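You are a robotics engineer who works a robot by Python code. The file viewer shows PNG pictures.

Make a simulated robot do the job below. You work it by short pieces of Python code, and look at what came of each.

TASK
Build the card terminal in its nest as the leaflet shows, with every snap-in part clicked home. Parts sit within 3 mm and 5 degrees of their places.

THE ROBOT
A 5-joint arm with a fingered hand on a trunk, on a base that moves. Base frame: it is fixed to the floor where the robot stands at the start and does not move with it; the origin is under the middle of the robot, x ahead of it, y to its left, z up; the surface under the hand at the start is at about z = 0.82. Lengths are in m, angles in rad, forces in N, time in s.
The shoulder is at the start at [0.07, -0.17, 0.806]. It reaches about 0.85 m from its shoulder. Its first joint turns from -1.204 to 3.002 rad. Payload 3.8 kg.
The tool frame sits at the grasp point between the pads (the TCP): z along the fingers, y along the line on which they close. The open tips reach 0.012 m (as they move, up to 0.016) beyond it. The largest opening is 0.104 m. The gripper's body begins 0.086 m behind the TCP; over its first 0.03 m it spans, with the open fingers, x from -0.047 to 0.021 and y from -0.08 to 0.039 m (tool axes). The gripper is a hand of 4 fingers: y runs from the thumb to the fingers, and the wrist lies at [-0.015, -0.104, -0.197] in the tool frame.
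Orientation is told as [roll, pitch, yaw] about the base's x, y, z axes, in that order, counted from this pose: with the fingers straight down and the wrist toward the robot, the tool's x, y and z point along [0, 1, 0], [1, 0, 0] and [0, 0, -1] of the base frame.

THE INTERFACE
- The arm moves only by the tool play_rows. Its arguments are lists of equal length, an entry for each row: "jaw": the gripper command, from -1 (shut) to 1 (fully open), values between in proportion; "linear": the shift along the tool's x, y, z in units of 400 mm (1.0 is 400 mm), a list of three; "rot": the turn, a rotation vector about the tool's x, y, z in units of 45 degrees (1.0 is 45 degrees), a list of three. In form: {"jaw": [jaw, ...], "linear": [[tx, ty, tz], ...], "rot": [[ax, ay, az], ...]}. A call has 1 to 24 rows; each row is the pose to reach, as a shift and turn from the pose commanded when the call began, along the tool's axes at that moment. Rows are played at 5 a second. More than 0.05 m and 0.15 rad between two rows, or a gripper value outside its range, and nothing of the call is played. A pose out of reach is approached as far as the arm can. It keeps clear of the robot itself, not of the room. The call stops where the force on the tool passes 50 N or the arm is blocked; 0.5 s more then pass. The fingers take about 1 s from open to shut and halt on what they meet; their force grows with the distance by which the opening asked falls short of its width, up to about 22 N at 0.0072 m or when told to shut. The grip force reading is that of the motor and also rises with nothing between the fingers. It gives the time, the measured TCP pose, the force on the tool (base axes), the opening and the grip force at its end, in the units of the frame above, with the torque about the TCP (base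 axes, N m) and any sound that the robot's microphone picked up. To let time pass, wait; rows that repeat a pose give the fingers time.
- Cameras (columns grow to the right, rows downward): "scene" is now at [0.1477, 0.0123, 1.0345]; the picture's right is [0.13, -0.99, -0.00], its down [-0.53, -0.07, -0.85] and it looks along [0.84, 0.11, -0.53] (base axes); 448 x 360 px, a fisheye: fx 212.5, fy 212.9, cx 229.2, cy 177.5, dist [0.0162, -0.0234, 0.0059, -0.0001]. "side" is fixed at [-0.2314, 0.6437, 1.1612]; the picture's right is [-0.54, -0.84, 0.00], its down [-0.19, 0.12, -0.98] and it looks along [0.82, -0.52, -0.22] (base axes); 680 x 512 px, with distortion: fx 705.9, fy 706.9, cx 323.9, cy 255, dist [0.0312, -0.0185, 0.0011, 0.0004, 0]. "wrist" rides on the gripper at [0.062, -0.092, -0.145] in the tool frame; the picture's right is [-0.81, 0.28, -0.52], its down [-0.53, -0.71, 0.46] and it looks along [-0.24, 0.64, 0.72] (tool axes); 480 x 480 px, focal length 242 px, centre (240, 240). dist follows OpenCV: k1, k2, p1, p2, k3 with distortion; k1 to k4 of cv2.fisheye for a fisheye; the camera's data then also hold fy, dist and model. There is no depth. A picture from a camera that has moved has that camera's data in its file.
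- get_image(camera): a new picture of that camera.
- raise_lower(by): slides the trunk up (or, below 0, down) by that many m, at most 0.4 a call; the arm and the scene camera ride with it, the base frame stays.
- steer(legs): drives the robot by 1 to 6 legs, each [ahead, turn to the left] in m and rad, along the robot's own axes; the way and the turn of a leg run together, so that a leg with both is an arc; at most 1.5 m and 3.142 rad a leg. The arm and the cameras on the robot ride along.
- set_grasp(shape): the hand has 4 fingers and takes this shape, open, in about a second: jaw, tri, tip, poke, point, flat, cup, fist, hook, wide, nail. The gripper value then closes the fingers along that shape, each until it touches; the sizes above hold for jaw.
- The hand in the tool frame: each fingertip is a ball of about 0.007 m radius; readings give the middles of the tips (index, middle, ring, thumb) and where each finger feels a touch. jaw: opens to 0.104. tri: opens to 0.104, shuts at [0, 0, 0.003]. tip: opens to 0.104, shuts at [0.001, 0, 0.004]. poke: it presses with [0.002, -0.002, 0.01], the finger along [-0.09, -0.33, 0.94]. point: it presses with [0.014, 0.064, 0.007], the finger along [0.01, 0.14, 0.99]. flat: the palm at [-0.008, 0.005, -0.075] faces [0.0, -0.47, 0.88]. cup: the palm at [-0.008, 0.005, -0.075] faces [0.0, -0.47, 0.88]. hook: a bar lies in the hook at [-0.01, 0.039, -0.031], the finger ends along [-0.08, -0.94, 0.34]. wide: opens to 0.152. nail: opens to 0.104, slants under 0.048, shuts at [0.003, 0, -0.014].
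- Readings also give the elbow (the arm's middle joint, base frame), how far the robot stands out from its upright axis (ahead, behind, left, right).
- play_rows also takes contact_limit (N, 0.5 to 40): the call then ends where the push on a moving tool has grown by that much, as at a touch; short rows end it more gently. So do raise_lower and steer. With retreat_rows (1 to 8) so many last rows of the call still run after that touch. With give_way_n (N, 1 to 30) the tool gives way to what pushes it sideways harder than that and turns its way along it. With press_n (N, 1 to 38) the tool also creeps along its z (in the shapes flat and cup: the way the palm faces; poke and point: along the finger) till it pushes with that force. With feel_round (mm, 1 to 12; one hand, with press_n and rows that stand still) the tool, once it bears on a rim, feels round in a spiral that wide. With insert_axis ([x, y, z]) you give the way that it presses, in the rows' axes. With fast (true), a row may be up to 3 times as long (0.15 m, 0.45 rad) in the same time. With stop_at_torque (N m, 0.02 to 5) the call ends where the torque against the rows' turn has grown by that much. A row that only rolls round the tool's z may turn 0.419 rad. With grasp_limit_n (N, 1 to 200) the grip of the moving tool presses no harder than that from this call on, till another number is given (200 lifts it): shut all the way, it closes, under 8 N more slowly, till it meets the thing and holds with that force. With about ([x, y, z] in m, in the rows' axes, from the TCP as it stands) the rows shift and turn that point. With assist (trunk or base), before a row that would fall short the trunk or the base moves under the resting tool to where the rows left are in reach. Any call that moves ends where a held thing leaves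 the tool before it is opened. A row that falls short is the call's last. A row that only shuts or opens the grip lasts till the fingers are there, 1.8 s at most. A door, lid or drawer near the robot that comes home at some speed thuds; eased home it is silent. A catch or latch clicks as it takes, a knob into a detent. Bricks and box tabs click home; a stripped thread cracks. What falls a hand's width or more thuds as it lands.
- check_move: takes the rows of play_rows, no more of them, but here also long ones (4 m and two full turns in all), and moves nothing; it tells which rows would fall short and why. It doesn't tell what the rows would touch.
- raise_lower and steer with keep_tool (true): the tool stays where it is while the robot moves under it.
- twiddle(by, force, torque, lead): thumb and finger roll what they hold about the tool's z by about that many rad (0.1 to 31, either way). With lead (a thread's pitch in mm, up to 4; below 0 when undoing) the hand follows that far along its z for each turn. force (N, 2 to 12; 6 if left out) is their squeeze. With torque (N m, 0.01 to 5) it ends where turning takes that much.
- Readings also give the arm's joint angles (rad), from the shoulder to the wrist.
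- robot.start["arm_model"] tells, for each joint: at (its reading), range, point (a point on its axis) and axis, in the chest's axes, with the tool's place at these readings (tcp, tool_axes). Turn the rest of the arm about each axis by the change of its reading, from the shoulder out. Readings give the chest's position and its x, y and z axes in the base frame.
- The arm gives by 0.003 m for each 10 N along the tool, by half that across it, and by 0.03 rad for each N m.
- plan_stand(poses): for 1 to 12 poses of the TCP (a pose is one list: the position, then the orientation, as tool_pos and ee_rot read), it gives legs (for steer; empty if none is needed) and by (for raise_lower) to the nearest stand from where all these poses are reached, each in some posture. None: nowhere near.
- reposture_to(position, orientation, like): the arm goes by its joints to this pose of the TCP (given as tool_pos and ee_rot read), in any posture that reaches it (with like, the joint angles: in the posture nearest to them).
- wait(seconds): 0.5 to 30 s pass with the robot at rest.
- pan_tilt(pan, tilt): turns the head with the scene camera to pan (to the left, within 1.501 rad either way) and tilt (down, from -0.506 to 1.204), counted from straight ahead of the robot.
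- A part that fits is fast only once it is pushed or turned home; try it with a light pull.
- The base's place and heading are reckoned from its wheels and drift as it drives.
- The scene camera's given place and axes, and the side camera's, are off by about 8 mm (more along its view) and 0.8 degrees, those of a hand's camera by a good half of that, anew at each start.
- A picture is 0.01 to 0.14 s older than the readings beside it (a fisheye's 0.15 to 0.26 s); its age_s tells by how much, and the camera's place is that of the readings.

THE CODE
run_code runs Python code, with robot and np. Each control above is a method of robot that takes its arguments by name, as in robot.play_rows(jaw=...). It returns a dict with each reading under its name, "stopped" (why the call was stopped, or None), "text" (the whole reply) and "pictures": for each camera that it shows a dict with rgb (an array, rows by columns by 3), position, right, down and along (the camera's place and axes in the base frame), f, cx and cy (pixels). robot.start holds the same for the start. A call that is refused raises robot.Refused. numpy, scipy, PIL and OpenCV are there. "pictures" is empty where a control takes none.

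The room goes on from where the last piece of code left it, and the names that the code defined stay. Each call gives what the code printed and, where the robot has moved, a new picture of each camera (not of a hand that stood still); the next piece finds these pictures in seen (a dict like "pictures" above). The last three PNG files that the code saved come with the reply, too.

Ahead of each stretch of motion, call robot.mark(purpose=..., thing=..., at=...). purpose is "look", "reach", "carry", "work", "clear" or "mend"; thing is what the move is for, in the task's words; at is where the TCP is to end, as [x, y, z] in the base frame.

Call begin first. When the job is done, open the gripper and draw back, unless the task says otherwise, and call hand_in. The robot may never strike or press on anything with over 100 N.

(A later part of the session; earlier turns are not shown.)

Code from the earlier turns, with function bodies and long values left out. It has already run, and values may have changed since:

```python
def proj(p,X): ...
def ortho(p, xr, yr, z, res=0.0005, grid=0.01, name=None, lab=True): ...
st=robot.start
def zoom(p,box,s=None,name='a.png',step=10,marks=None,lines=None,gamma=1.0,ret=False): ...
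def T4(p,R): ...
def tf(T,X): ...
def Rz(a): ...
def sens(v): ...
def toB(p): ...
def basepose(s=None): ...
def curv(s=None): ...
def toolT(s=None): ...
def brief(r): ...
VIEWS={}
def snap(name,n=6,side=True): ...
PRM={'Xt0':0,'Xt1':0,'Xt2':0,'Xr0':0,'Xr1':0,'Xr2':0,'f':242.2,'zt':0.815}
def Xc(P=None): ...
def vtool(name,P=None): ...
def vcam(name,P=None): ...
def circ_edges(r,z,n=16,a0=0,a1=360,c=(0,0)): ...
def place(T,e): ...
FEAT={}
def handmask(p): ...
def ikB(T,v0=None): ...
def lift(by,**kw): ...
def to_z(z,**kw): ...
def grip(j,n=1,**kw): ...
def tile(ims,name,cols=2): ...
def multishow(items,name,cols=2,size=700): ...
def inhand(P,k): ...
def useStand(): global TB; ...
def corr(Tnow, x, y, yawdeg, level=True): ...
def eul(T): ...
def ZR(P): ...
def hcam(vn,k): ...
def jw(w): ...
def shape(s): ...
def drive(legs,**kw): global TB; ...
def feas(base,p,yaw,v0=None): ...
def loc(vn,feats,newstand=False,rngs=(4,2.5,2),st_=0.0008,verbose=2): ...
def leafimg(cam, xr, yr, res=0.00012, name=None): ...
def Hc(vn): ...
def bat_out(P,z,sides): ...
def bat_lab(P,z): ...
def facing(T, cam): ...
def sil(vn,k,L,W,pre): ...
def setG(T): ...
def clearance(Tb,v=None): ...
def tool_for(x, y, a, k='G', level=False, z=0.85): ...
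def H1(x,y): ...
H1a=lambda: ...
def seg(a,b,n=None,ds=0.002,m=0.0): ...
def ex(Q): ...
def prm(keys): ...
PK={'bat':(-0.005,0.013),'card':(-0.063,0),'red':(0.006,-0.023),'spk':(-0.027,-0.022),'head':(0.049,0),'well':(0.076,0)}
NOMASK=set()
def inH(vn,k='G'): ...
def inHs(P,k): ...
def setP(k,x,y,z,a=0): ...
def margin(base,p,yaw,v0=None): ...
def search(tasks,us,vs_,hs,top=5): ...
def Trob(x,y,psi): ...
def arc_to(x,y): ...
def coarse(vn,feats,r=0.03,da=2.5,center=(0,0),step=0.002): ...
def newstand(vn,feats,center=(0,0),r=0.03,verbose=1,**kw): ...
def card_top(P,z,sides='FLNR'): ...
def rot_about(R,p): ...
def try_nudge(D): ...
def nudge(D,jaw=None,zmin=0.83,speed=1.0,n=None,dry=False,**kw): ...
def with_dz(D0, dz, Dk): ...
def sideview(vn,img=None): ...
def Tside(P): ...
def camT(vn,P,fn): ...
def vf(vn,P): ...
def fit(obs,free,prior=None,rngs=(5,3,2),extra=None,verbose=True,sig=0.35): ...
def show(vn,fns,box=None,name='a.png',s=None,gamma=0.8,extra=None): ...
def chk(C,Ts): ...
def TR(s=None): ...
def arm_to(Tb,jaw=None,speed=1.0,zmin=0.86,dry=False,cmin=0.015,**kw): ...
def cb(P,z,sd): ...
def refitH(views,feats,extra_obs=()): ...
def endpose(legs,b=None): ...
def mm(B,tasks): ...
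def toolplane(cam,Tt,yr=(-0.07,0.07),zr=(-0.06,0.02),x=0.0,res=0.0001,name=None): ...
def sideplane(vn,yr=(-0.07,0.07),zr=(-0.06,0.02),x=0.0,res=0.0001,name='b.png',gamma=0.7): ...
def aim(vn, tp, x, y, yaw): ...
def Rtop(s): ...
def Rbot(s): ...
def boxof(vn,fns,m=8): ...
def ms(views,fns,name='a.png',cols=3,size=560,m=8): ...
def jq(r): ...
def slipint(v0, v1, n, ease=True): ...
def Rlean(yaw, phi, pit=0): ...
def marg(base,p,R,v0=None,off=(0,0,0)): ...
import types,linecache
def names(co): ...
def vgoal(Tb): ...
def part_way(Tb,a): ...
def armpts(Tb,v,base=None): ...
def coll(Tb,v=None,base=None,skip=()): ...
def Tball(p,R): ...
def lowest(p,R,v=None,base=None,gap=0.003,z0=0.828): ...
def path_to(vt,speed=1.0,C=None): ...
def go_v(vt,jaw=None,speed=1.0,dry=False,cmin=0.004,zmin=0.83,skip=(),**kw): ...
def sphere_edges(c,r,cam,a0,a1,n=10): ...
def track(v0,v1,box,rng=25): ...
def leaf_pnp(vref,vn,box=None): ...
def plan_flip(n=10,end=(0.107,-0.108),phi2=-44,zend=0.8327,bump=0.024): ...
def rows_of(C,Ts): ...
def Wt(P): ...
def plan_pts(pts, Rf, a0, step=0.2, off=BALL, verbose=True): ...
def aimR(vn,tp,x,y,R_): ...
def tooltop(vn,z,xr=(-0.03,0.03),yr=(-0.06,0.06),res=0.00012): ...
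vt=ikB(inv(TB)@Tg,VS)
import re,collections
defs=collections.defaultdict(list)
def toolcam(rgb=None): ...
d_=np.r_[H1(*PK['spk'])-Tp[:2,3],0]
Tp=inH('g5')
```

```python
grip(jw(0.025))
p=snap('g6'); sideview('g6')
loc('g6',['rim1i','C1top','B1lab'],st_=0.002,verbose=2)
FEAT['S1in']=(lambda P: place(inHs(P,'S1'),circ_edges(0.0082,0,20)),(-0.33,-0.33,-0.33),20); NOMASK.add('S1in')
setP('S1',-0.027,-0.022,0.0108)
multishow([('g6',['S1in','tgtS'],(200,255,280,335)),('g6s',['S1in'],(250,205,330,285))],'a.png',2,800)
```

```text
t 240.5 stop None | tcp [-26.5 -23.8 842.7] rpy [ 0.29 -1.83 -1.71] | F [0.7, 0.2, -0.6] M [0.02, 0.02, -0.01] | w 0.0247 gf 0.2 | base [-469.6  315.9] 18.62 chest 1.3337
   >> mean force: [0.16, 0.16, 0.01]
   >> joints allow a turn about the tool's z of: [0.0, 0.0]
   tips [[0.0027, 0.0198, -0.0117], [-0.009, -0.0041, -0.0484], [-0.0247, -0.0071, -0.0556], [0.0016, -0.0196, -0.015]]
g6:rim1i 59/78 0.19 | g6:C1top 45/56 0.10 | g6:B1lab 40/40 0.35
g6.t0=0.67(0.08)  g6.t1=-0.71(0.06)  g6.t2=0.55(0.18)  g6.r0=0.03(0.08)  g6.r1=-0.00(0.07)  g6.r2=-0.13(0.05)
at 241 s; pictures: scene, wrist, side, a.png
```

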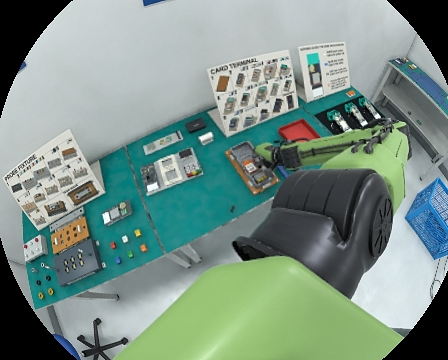

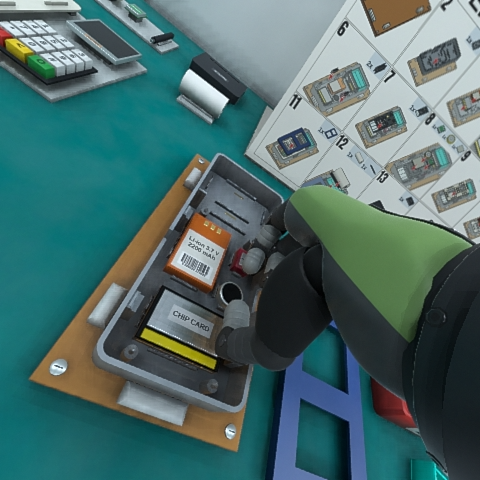

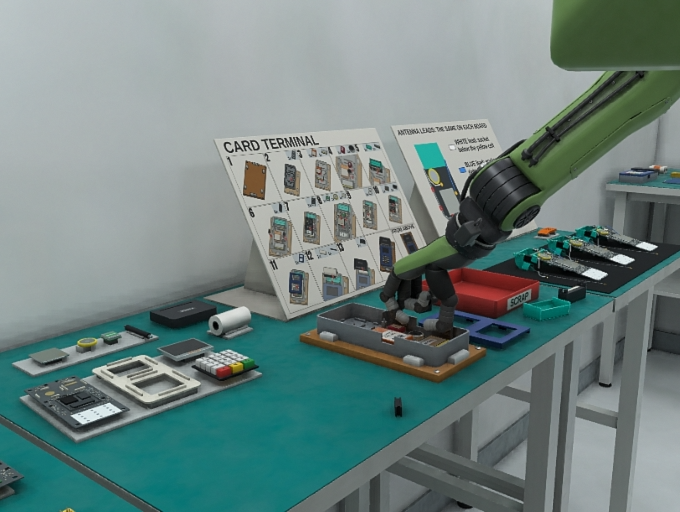

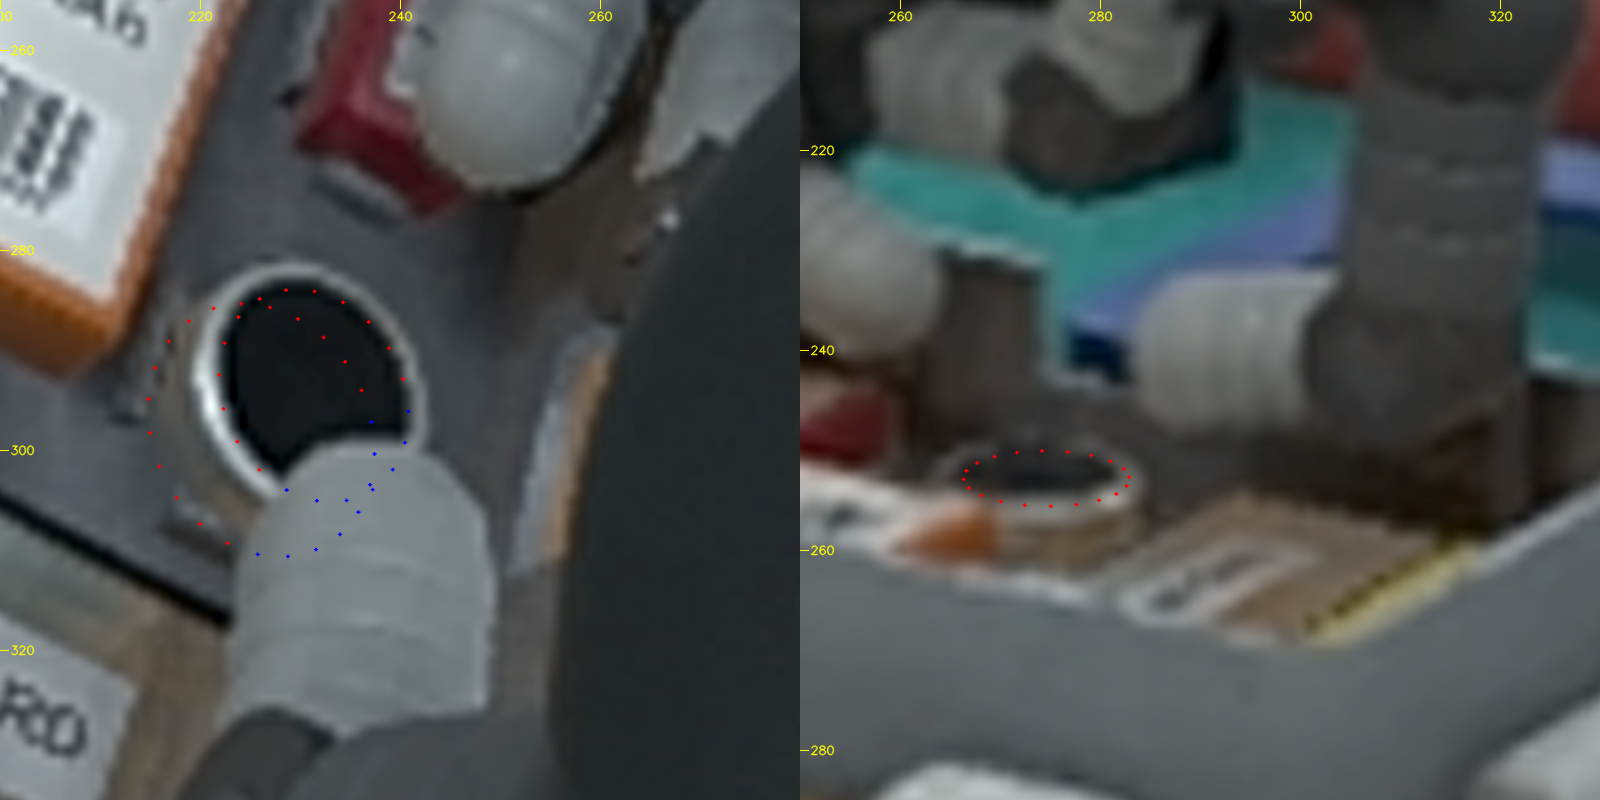

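```python
c=H1(*PK['spk'])
robot.mark(purpose='work',thing='speaker',at=toB([c[0],c[1],0.851]))
lift(0.030)
shape('poke')
p=snap('g7'); sideview('g7'); p['mask']=np.zeros((480,480),np.uint8)
loc('g7',['C1top','B1lab','nL','sNL','sFL'],st_=0.002,verbose=2)
fit([('g7','S1in'),('g7s','S1in'),('g6s','S1in')],['S1x','S1y','S1z'],{'S1z':(0.011,0.001)},rngs=(2,1.5))
zoom(p,(140,200,340,400),5,'a.png',20); sideplane('g7',x=0.003,res=0.00012);
```

```text
t 241.6 stop None | tcp [-25.2 -23.  871.6] rpy [ 0.29 -1.72 -1.76] | F [0.0, -0.4, 0.1] M [0.02, 0.0, -0.03] | w 0.0247 gf 0.1 | base [-469.5  316. ] 18.61 chest 1.3627
t 243.2 stop None | tcp [-25.4 -22.7 871.9] rpy [ 0.29 -1.72 -1.65] | F [-0.5, -0.5, 0.2] M [0.0, -0.03, 0.01] | w 0.0 gf 0.2 | base [-469.6  316. ] 18.62 chest 1.3635
   tips [[0.0018, 0.0041, 0.0045], [-0.0088, -0.0032, -0.0418], [-0.025, -0.0074, -0.0501], [0.0097, 0.0003, -0.0389]]
g7:C1top 55/56 0.33 | g7:B1lab 40/40 0.39 | g7:nL 30/30 0.25 | g7:sNL 10/10 0.54 | g7:sFL 10/10 1.03
g7.t0=-0.29(0.11)  g7.t1=-1.80(0.09)  g7.t2=0.85(0.26)  g7.r0=-0.03(0.08)  g7.r1=-0.07(0.08)  g7.r2=-0.00(0.05)
g7:S1in 20/20 0.13 | g7s:S1in 16/20 0.55 | g6s:S1in 16/20 0.52
S1x=-26.35(0.21)  S1y=-21.73(0.21)  S1z=11.04(0.25)
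at 243 s; pictures: scene, wrist, side, a.png, b.png
```

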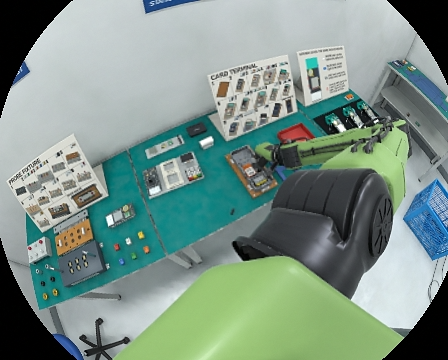

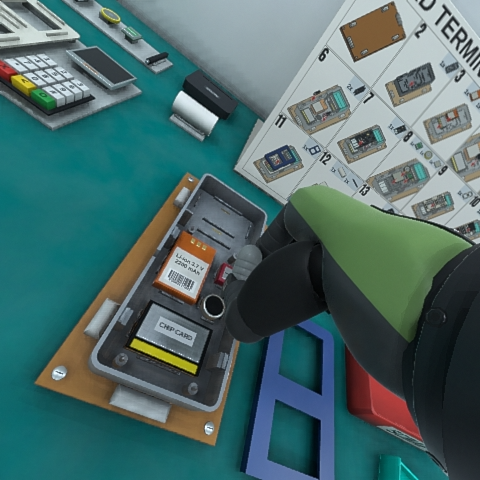

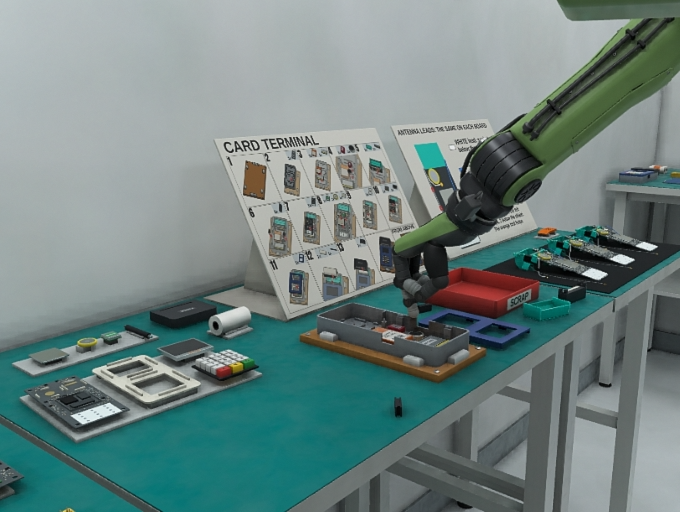

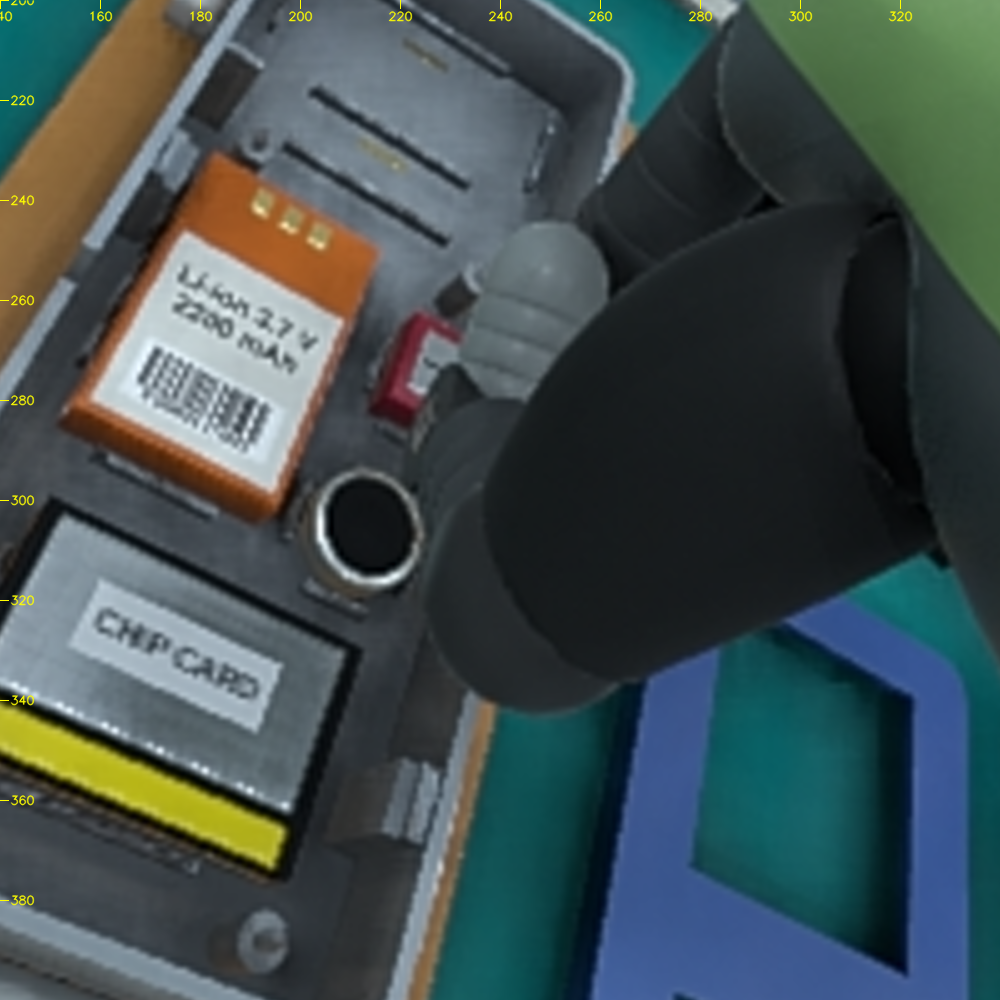

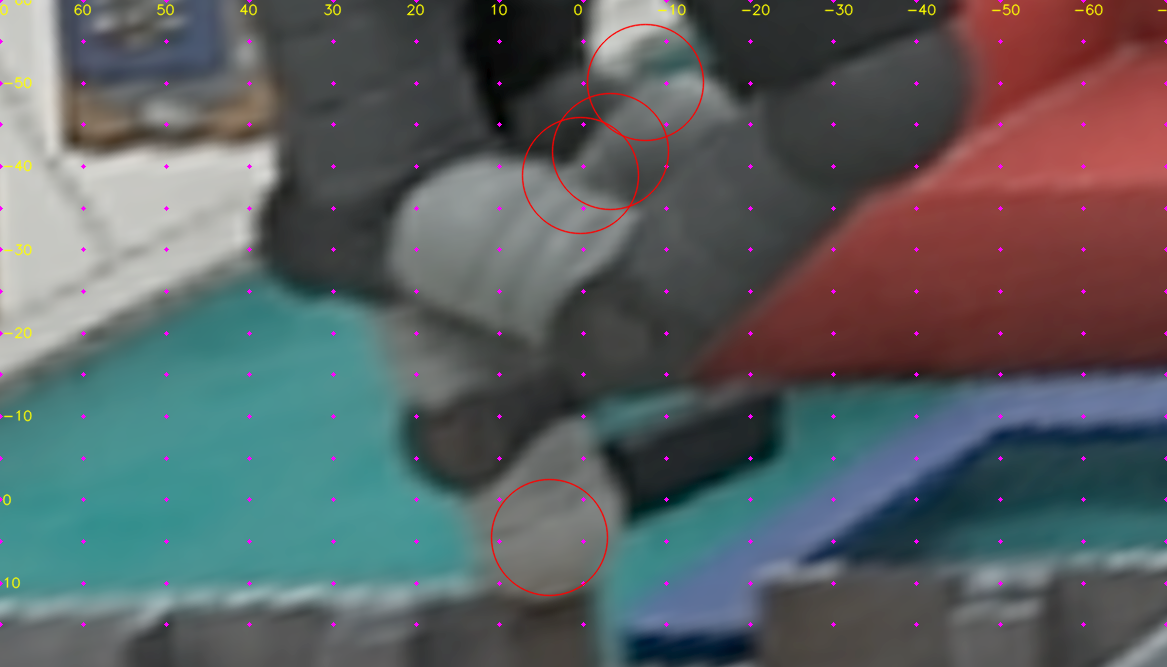

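```python
d_=np.r_[H1(PRM['S1x'],PRM['S1y'])-tf(vtool('g7'),[0.0018,0.006,0.012])[:2],0]; print(d_)
nudge(T4(d_+[-0.001,-0.001,0],np.eye(3)))
lift(-0.030,contact_limit=14)
```

```text
[-0.0072  0.0013  0.    ]
nudge mm [ -8.25   0.33 -10.06] chest off -0.5
t 244.0 stop None | tcp [-35.1 -22.7 862.4] rpy [ 0.17 -1.72 -1.65] | F [0.1, -0.7, 0.2] M [0.02, 0.01, -0.04] | w 0.0 gf 0.0 | base [-469.5  315.9] 18.62 chest 1.3635
   >> joints allow a turn about the tool's z of: [0.175, -0.175]
t 245.8 stop the force on the tool changed by as much as was asked; the commanded pose is now the measured one | tcp [-32.1 -23.2 852.1] rpy [ 0.29 -2.01 -1.76] | F [-0.5, 0.0, 3.5] M [0.0, 0.0, 0.02] | w 0.0 gf 0.0 | base [-469.5  316. ] 18.6 chest 1.3474
   >> touch: [[0.0043, 0.003, 0.0102], -, -, -]
   >> heard: snap
   >> stopped: the force on the tool changed by as much as was asked; the commanded pose is now the measured one
at 246 s; pictures: scene, wrist, side
```

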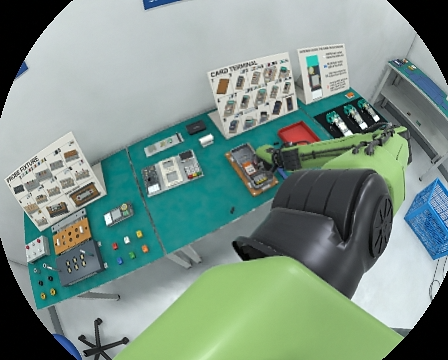

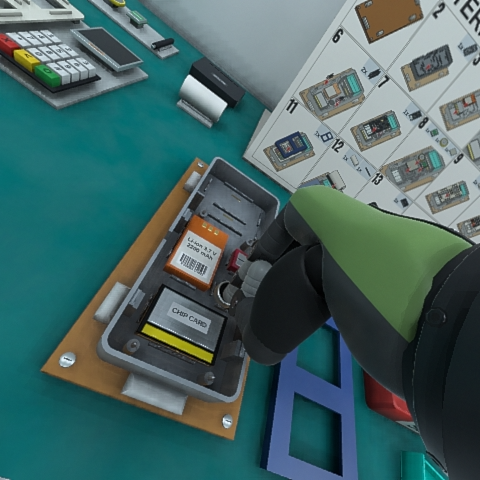

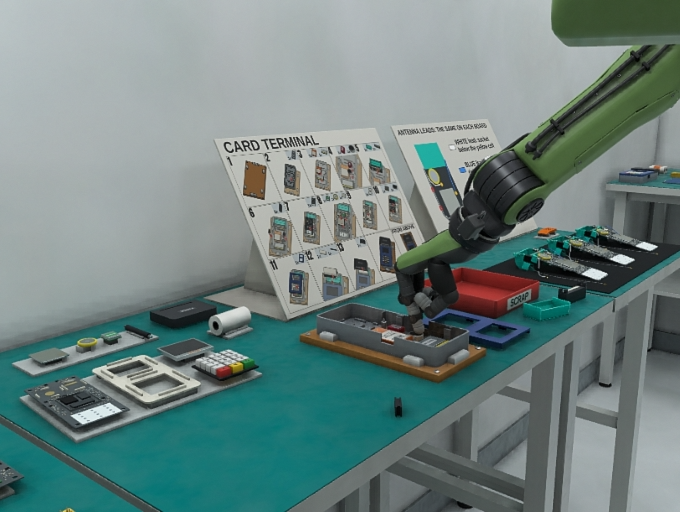

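```python
T=toolT()
robot.mark(purpose='clear',thing='speaker',at=toB([T[0,3],T[1,3],0.90]))
b=basepose(); B=(b[0],b[1],np.degrees(b[2]))
m,vw=margin(B,(-0.118,-0.266,0.837),-19); print(m,vw.round(2),sens(vw)); m,v=margin(B,(0.060,0,0.85),0); print(m,v.round(2),sens(v)); print(curv().round(2))
lift(0.05)
p=snap('g8'); sideview('g8')
ims=[]
for vn in VIEWS:
    if 'st' not in VIEWS[vn]: continue
    try: c_=vcam(vn)
    except Exception: continue
    q=proj(c_,np.array([[-0.102,-0.272,0.83],[-0.101,-0.368,0.83]])); dd=(np.array([-0.102,-0.272,0.83])-c_['position'])@c_['along']
    if dd>0 and (q[0]>20).all() and (q[0]<460).all(): print(vn,q.round(),round(dd,2),handmask(VIEWS[vn])[int(q[0,1]),int(q[0,0])])
zoom(p['side'],(510,270,600,330),16,'a.png',10)
```

```text
0.18858774373191078 [-0.79  1.02  1.    0.13  1.53  1.4 ] dq/dxy 3.5 dq/dyaw 0.9 dh/dx -0.63 dh/dy 0.93 dh/dyaw -0.06
0.334015743905298 [-1.    1.82  1.85 -0.48  2.09  1.27] dq/dxy 4.8 dq/dyaw 1.4 dh/dx -0.48 dh/dy -0.17 dh/dyaw -0.01
[-0.83  1.18  1.85 -0.51  1.46  1.35]
t 247.0 stop None | tcp [-32.7 -23.9 900.8] rpy [ 0.29 -2.01 -1.76] | F [0.0, -0.7, -0.5] M [-0.03, 0.01, -0.01] | w 0.0 gf 0.1 | base [-469.6  316. ] 18.6 chest 1.3981
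w1 [[133. 442.]
 [167. 439.]] 0.67 0
c1 [[291. 441.]
 [340. 458.]] 0.34 0
at 247 s; pictures: scene, wrist, side, a.png
```

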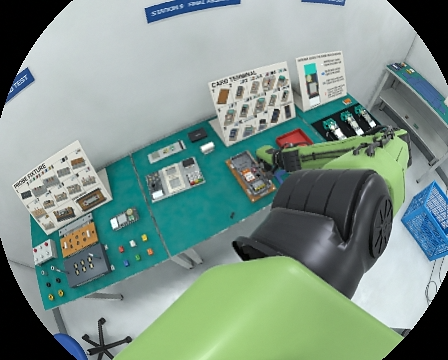

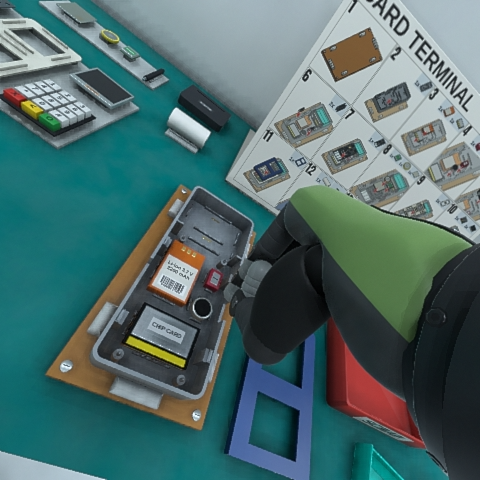

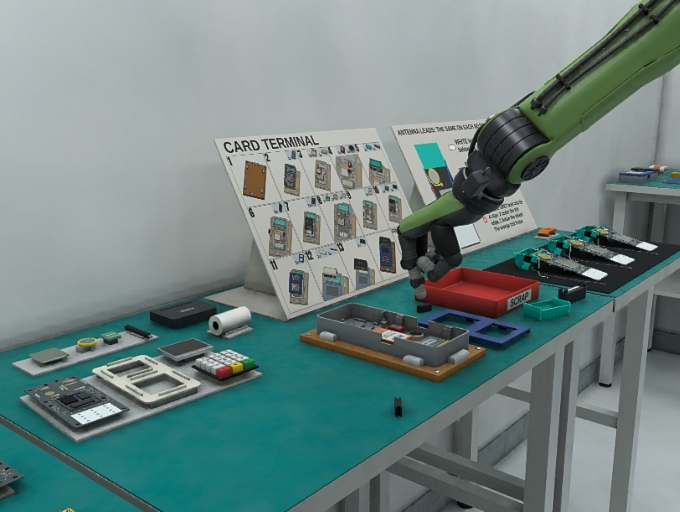

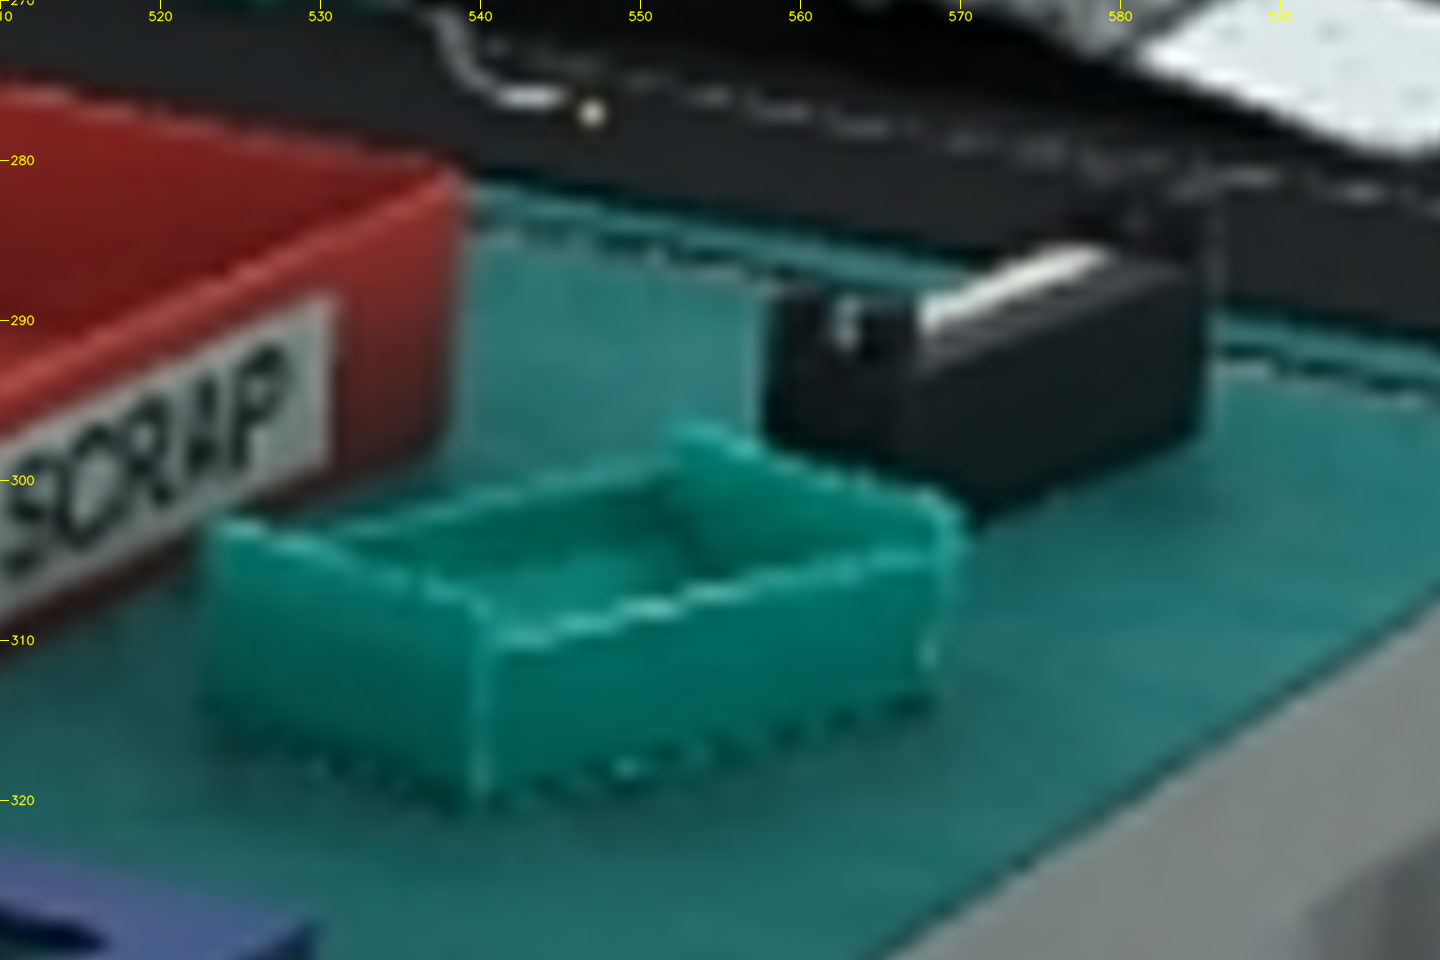

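```python
robot.mark(purpose='reach',thing='paper well',at=toB([-0.118,-0.266,0.836]))
lift(0.05)
shape('tri')
go_v(vw,jaw=jw(0.014),zmin=0.87)
p=snap('i1'); sideview('i1'); print(st['fingertips'])
zoom(p,(0,0,480,480),2.3,'a.png',40)
zoom(p,(150,200,330,380),6,'b.png',20)
```

```text
t 248.2 stop None | tcp [-32.9 -22.3 951. ] rpy [ 0.29 -2.01 -1.76] | F [-0.5, 0.7, -0.1] M [0.01, -0.02, 0.02] | w 0.0 gf 0.1 | base [-469.5  316.1] 18.59 chest 1.4496
t 249.1 stop None | tcp [-33.1 -22.  951.3] rpy [ 0.29 -2.01 -1.71] | F [0.5, 0.0, 0.2] M [0.01, 0.01, 0.01] | w 0.0962 gf 0.1 | base [-469.4  316.2] 18.59 chest 1.4496
   tips [[0.0074, 0.0531, 0.0044], [-0.0091, 0.0557, 0.0044], [-0.0254, -0.0067, -0.0547], [0.0002, -0.0557, 0.0041]]
rows 9 z min 0.8834 max 0.9431 end 0.8834 (0.04, 'tray', 0) every row is in reach
t 251.8 stop None | tcp [-117.9 -265.3  882. ] rpy [ -0.06  -0.11 -19.07] | F [0.7, -0.7, -0.5] M [0.03, 0.01, 0.01] | w 0.0142 gf 0.0 | base [-469.5  316.2] 18.59 chest 1.4496
   >> joints allow a turn about the tool's z of: [0.349, 0.0]
[[0.0087, 0.0129, 0.0041], [-0.0087, 0.0141, 0.0034], [-0.0253, -0.0069, -0.057], [-0.0005, -0.0147, 0.0025]]
at 252 s; pictures: scene, wrist, side, a.png, b.png
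```

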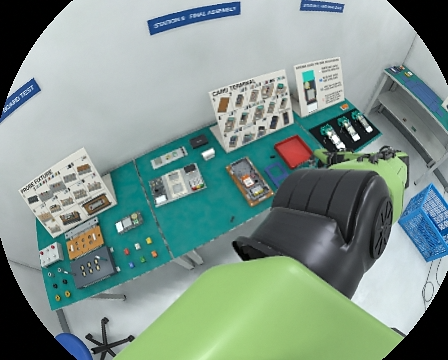

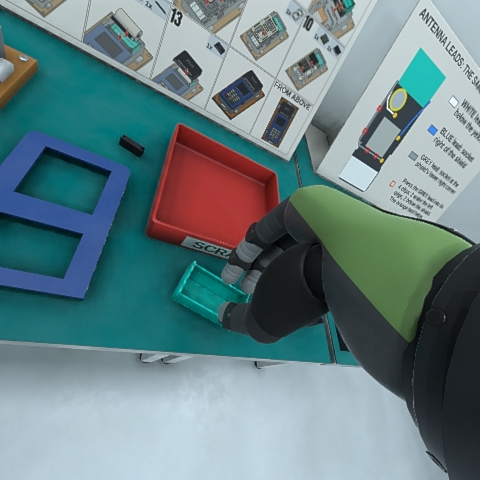

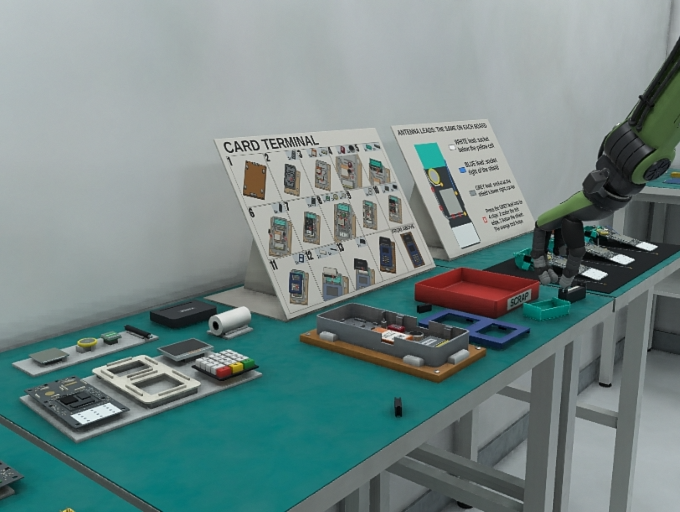

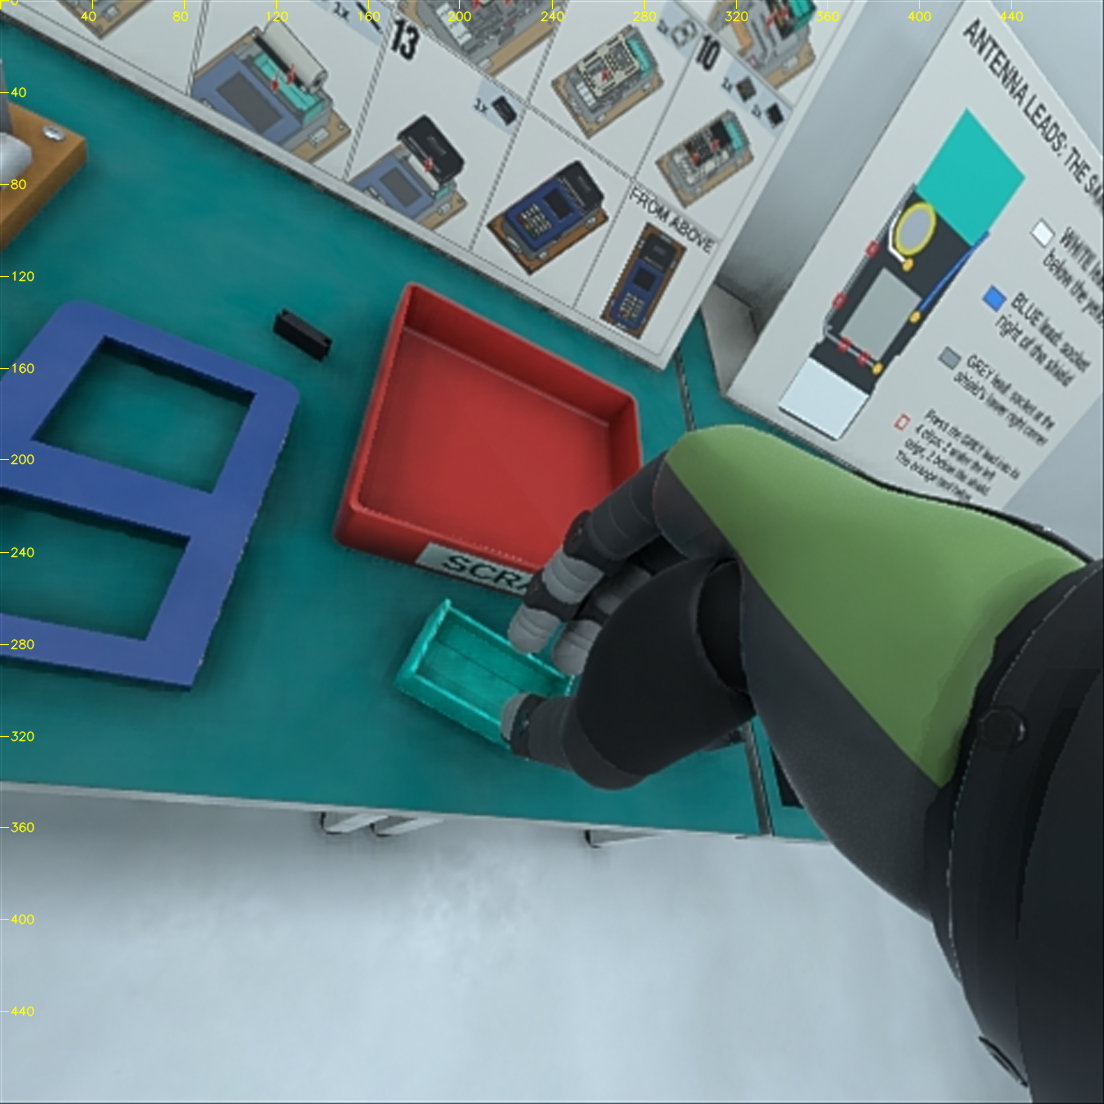

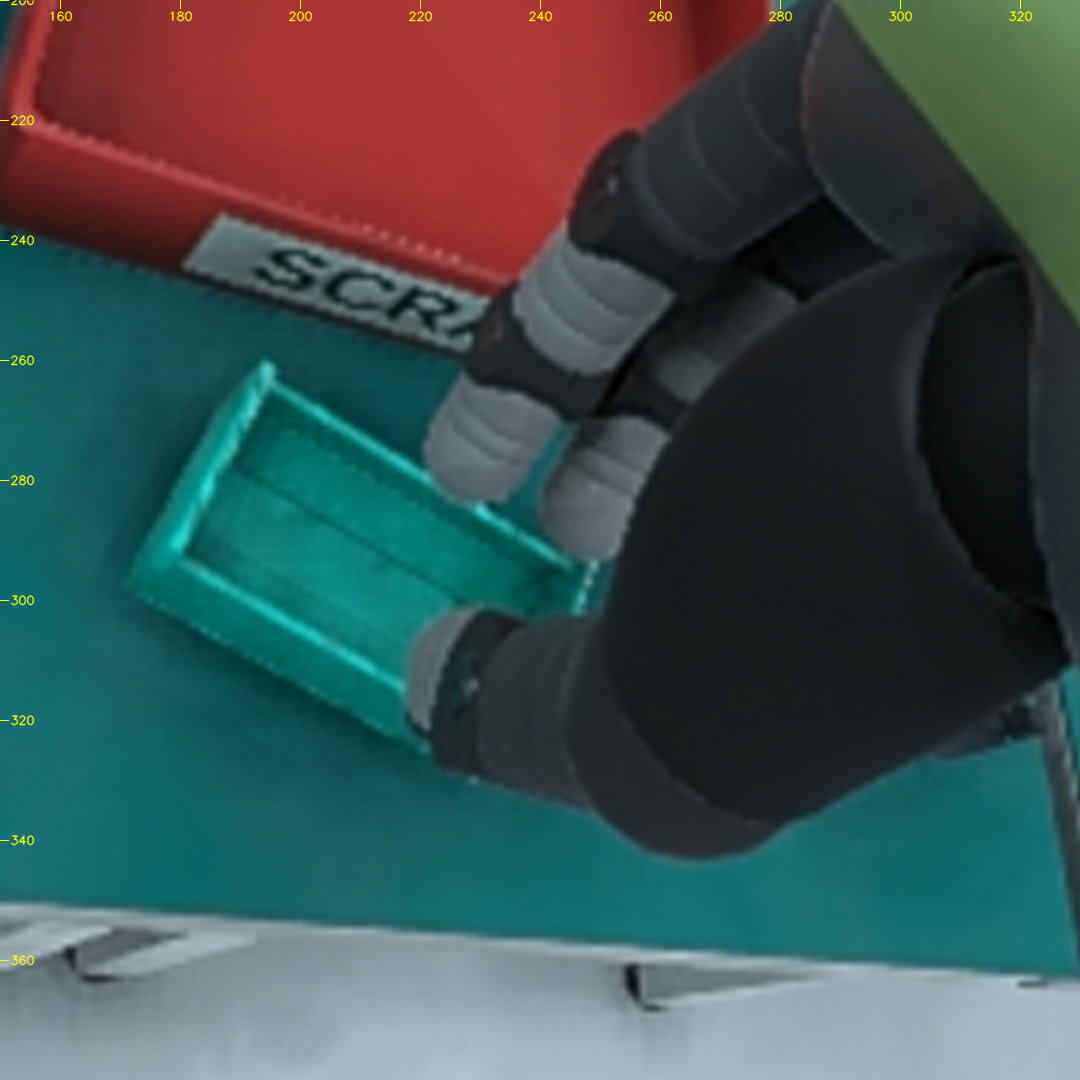

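```python
import inspect, time
names=['toB','lift','to_z','grip','jw','shape','arm_to','go_v','part_way','plan_pts','play','rows_of','Tdown','Rlean','Tball','nudge','aim','aimR','corr','with_dz','rot_about','tool_for','H1','H1a','drive','endpose','arc_to','basepose','margin','marg','mm','search','ikB','snap','sideview','vcam','vtool','Hc','ortho','zoom','tile','show','multishow','ms','boxof','sideplane','tooltop','leafimg','track','fit','loc','newstand','useStand','refitH','pose_prior','tri','onz','seg','rect_edges','circ_edges','place','cat','objT','inHs','inhand','setP','setG','GK','inH','coll','cmdpose','brief','keep']
p=VIEWS['i1']
zoom(p,(0,0,480,480),2,'a.png',step=40)
zoom(p,(130,220,300,360),7,'b.png',step=10,gamma=0.8)
ortho(vcam('i1'),(-0.15,-0.04),(-0.42,-0.21),0.8195+0.014,0.00015,0.01,'c.png');
brief(st)
```

```text
t 251.8 stop None | tcp [-117.9 -265.3  882. ] rpy [ -0.06  -0.11 -19.07] | F [0.7, -0.7, -0.5] M [0.03, 0.01, 0.01] | w 0.0142 gf 0.0 | base [-469.5  316.2] 18.59 chest 1.4496
   >> joints allow a turn about the tool's z of: [0.349, 0.0]
at 252 s; pictures: a.png, b.png, c.png
```

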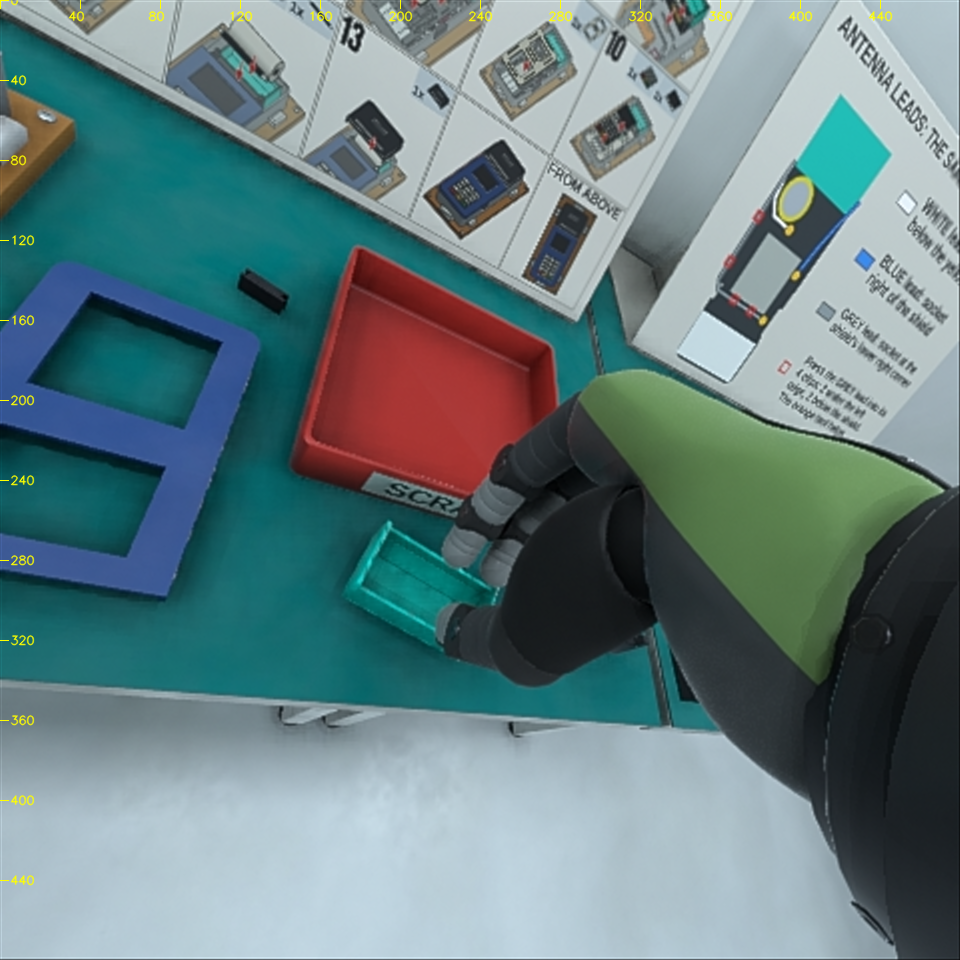

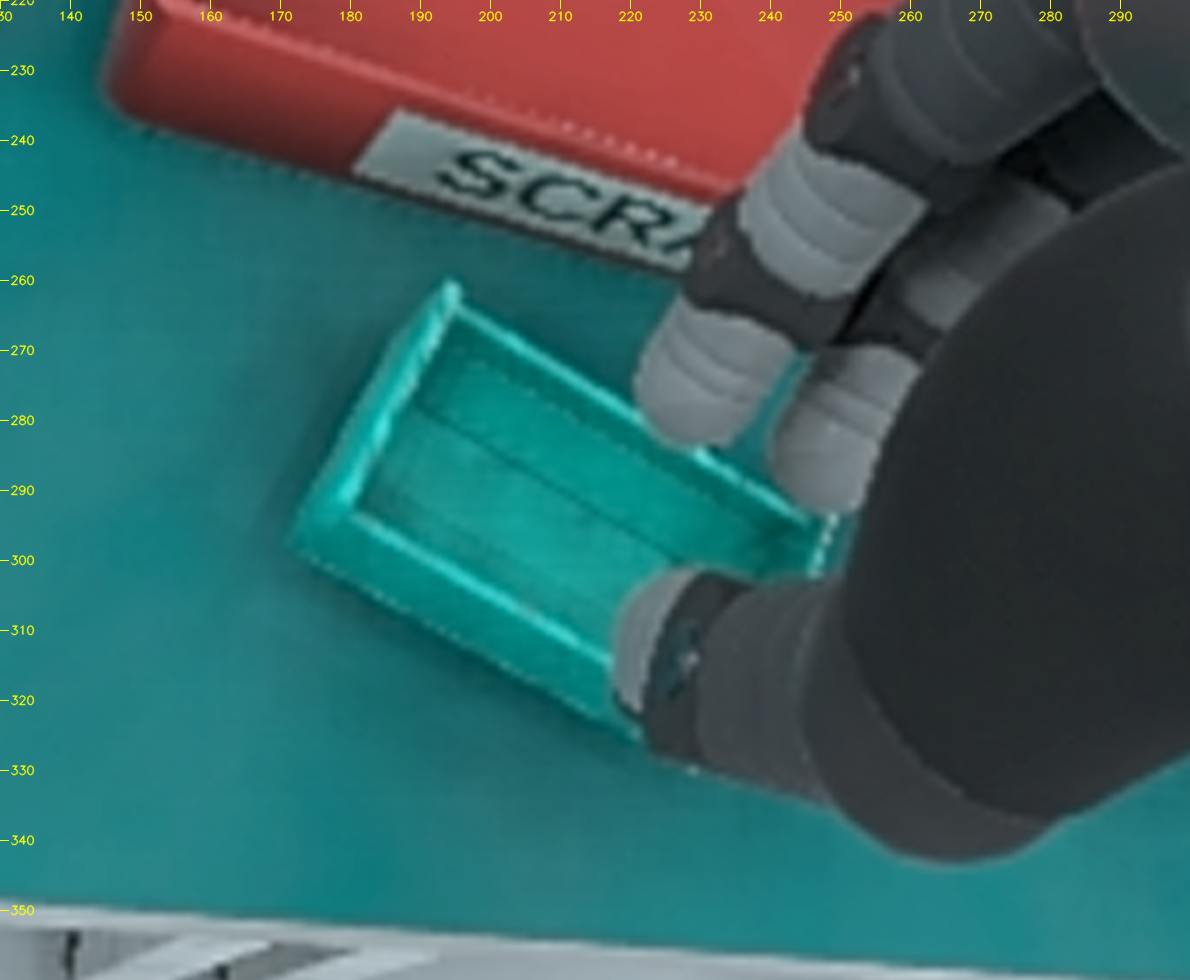

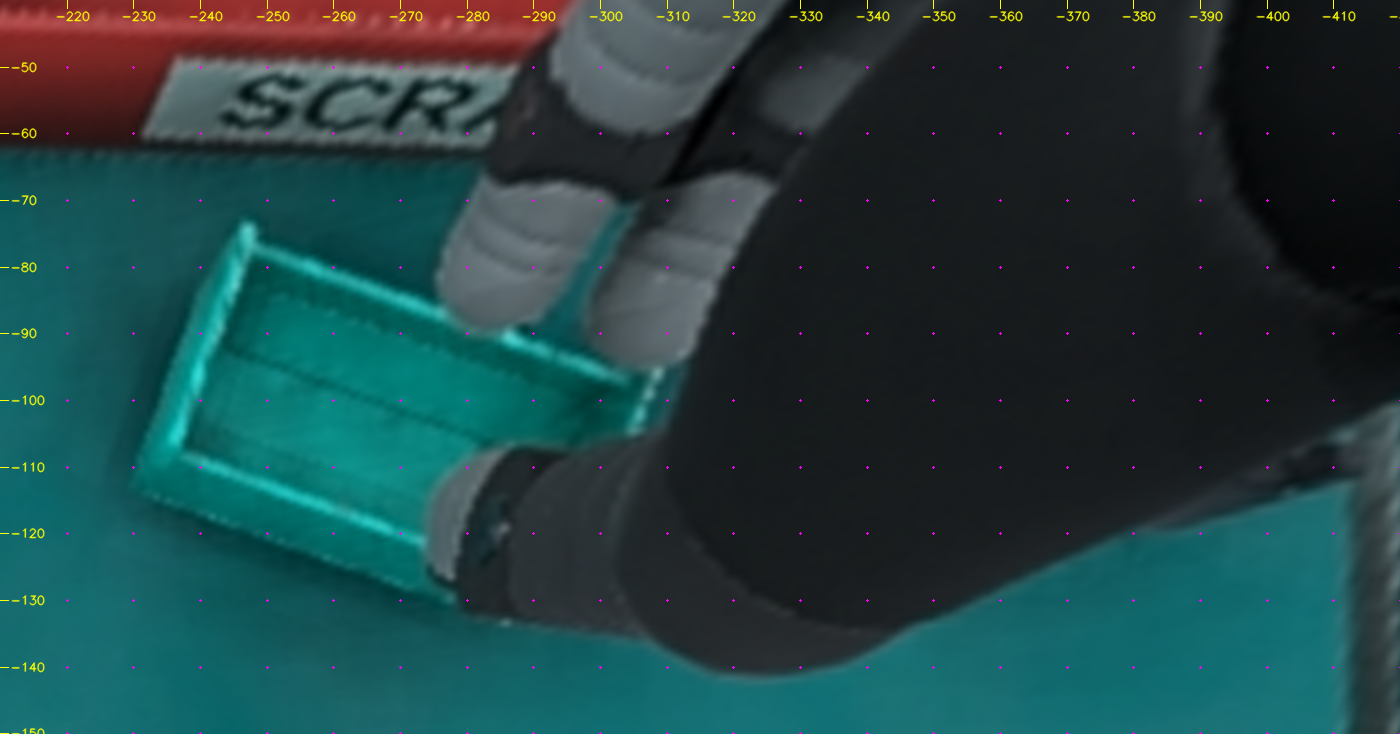

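```python
X=np.array([-0.098,-0.272,0.83])
good=[]
for vn,p in VIEWS.items():
    if 'side_of' in p or 'stand' not in p: continue
    try: c=vcam(vn)
    except Exception as e: continue
    d=X-c['position']
    if d@c['along']<0.05: continue
    uv=proj(c,X)
    if (uv>15).all() and (uv<465).all() and handmask(p)[int(uv[1]),int(uv[0])]==0:
        good.append((np.linalg.norm(d),vn,uv.round(),(d*1000).round()))
good.sort(key=lambda a:a[0])
for g in good[:14]: print(g)
ims=[]
for g in good[:6]:
    u,v=g[2]; h=int(0.05*242/g[0]*1.2)
    ims.append(zoom(VIEWS[g[1]],(u-h,v-h,u+h,v+h),560/(2*h),None,10,gamma=0.8,ret=True))
tile(ims,'a.png',3)
```

```text
(np.float64(0.2387641124100331), 'i1', array([215., 291.]), array([  83.,  -97., -202.]))
(np.float64(0.4057118585892833), 'c14', array([393., 459.]), array([  56., -333., -224.]))
(np.float64(0.41072017330785915), 'd0', array([388., 456.]), array([  57., -335., -230.]))
(np.float64(0.4419734459269886), 'c1', array([291., 437.]), array([  32., -290., -332.]))
(np.float64(0.9240291212442286), 'w1', array([133., 440.]), array([-106., -200., -896.]))
at 252 s; pictures: a.png
```

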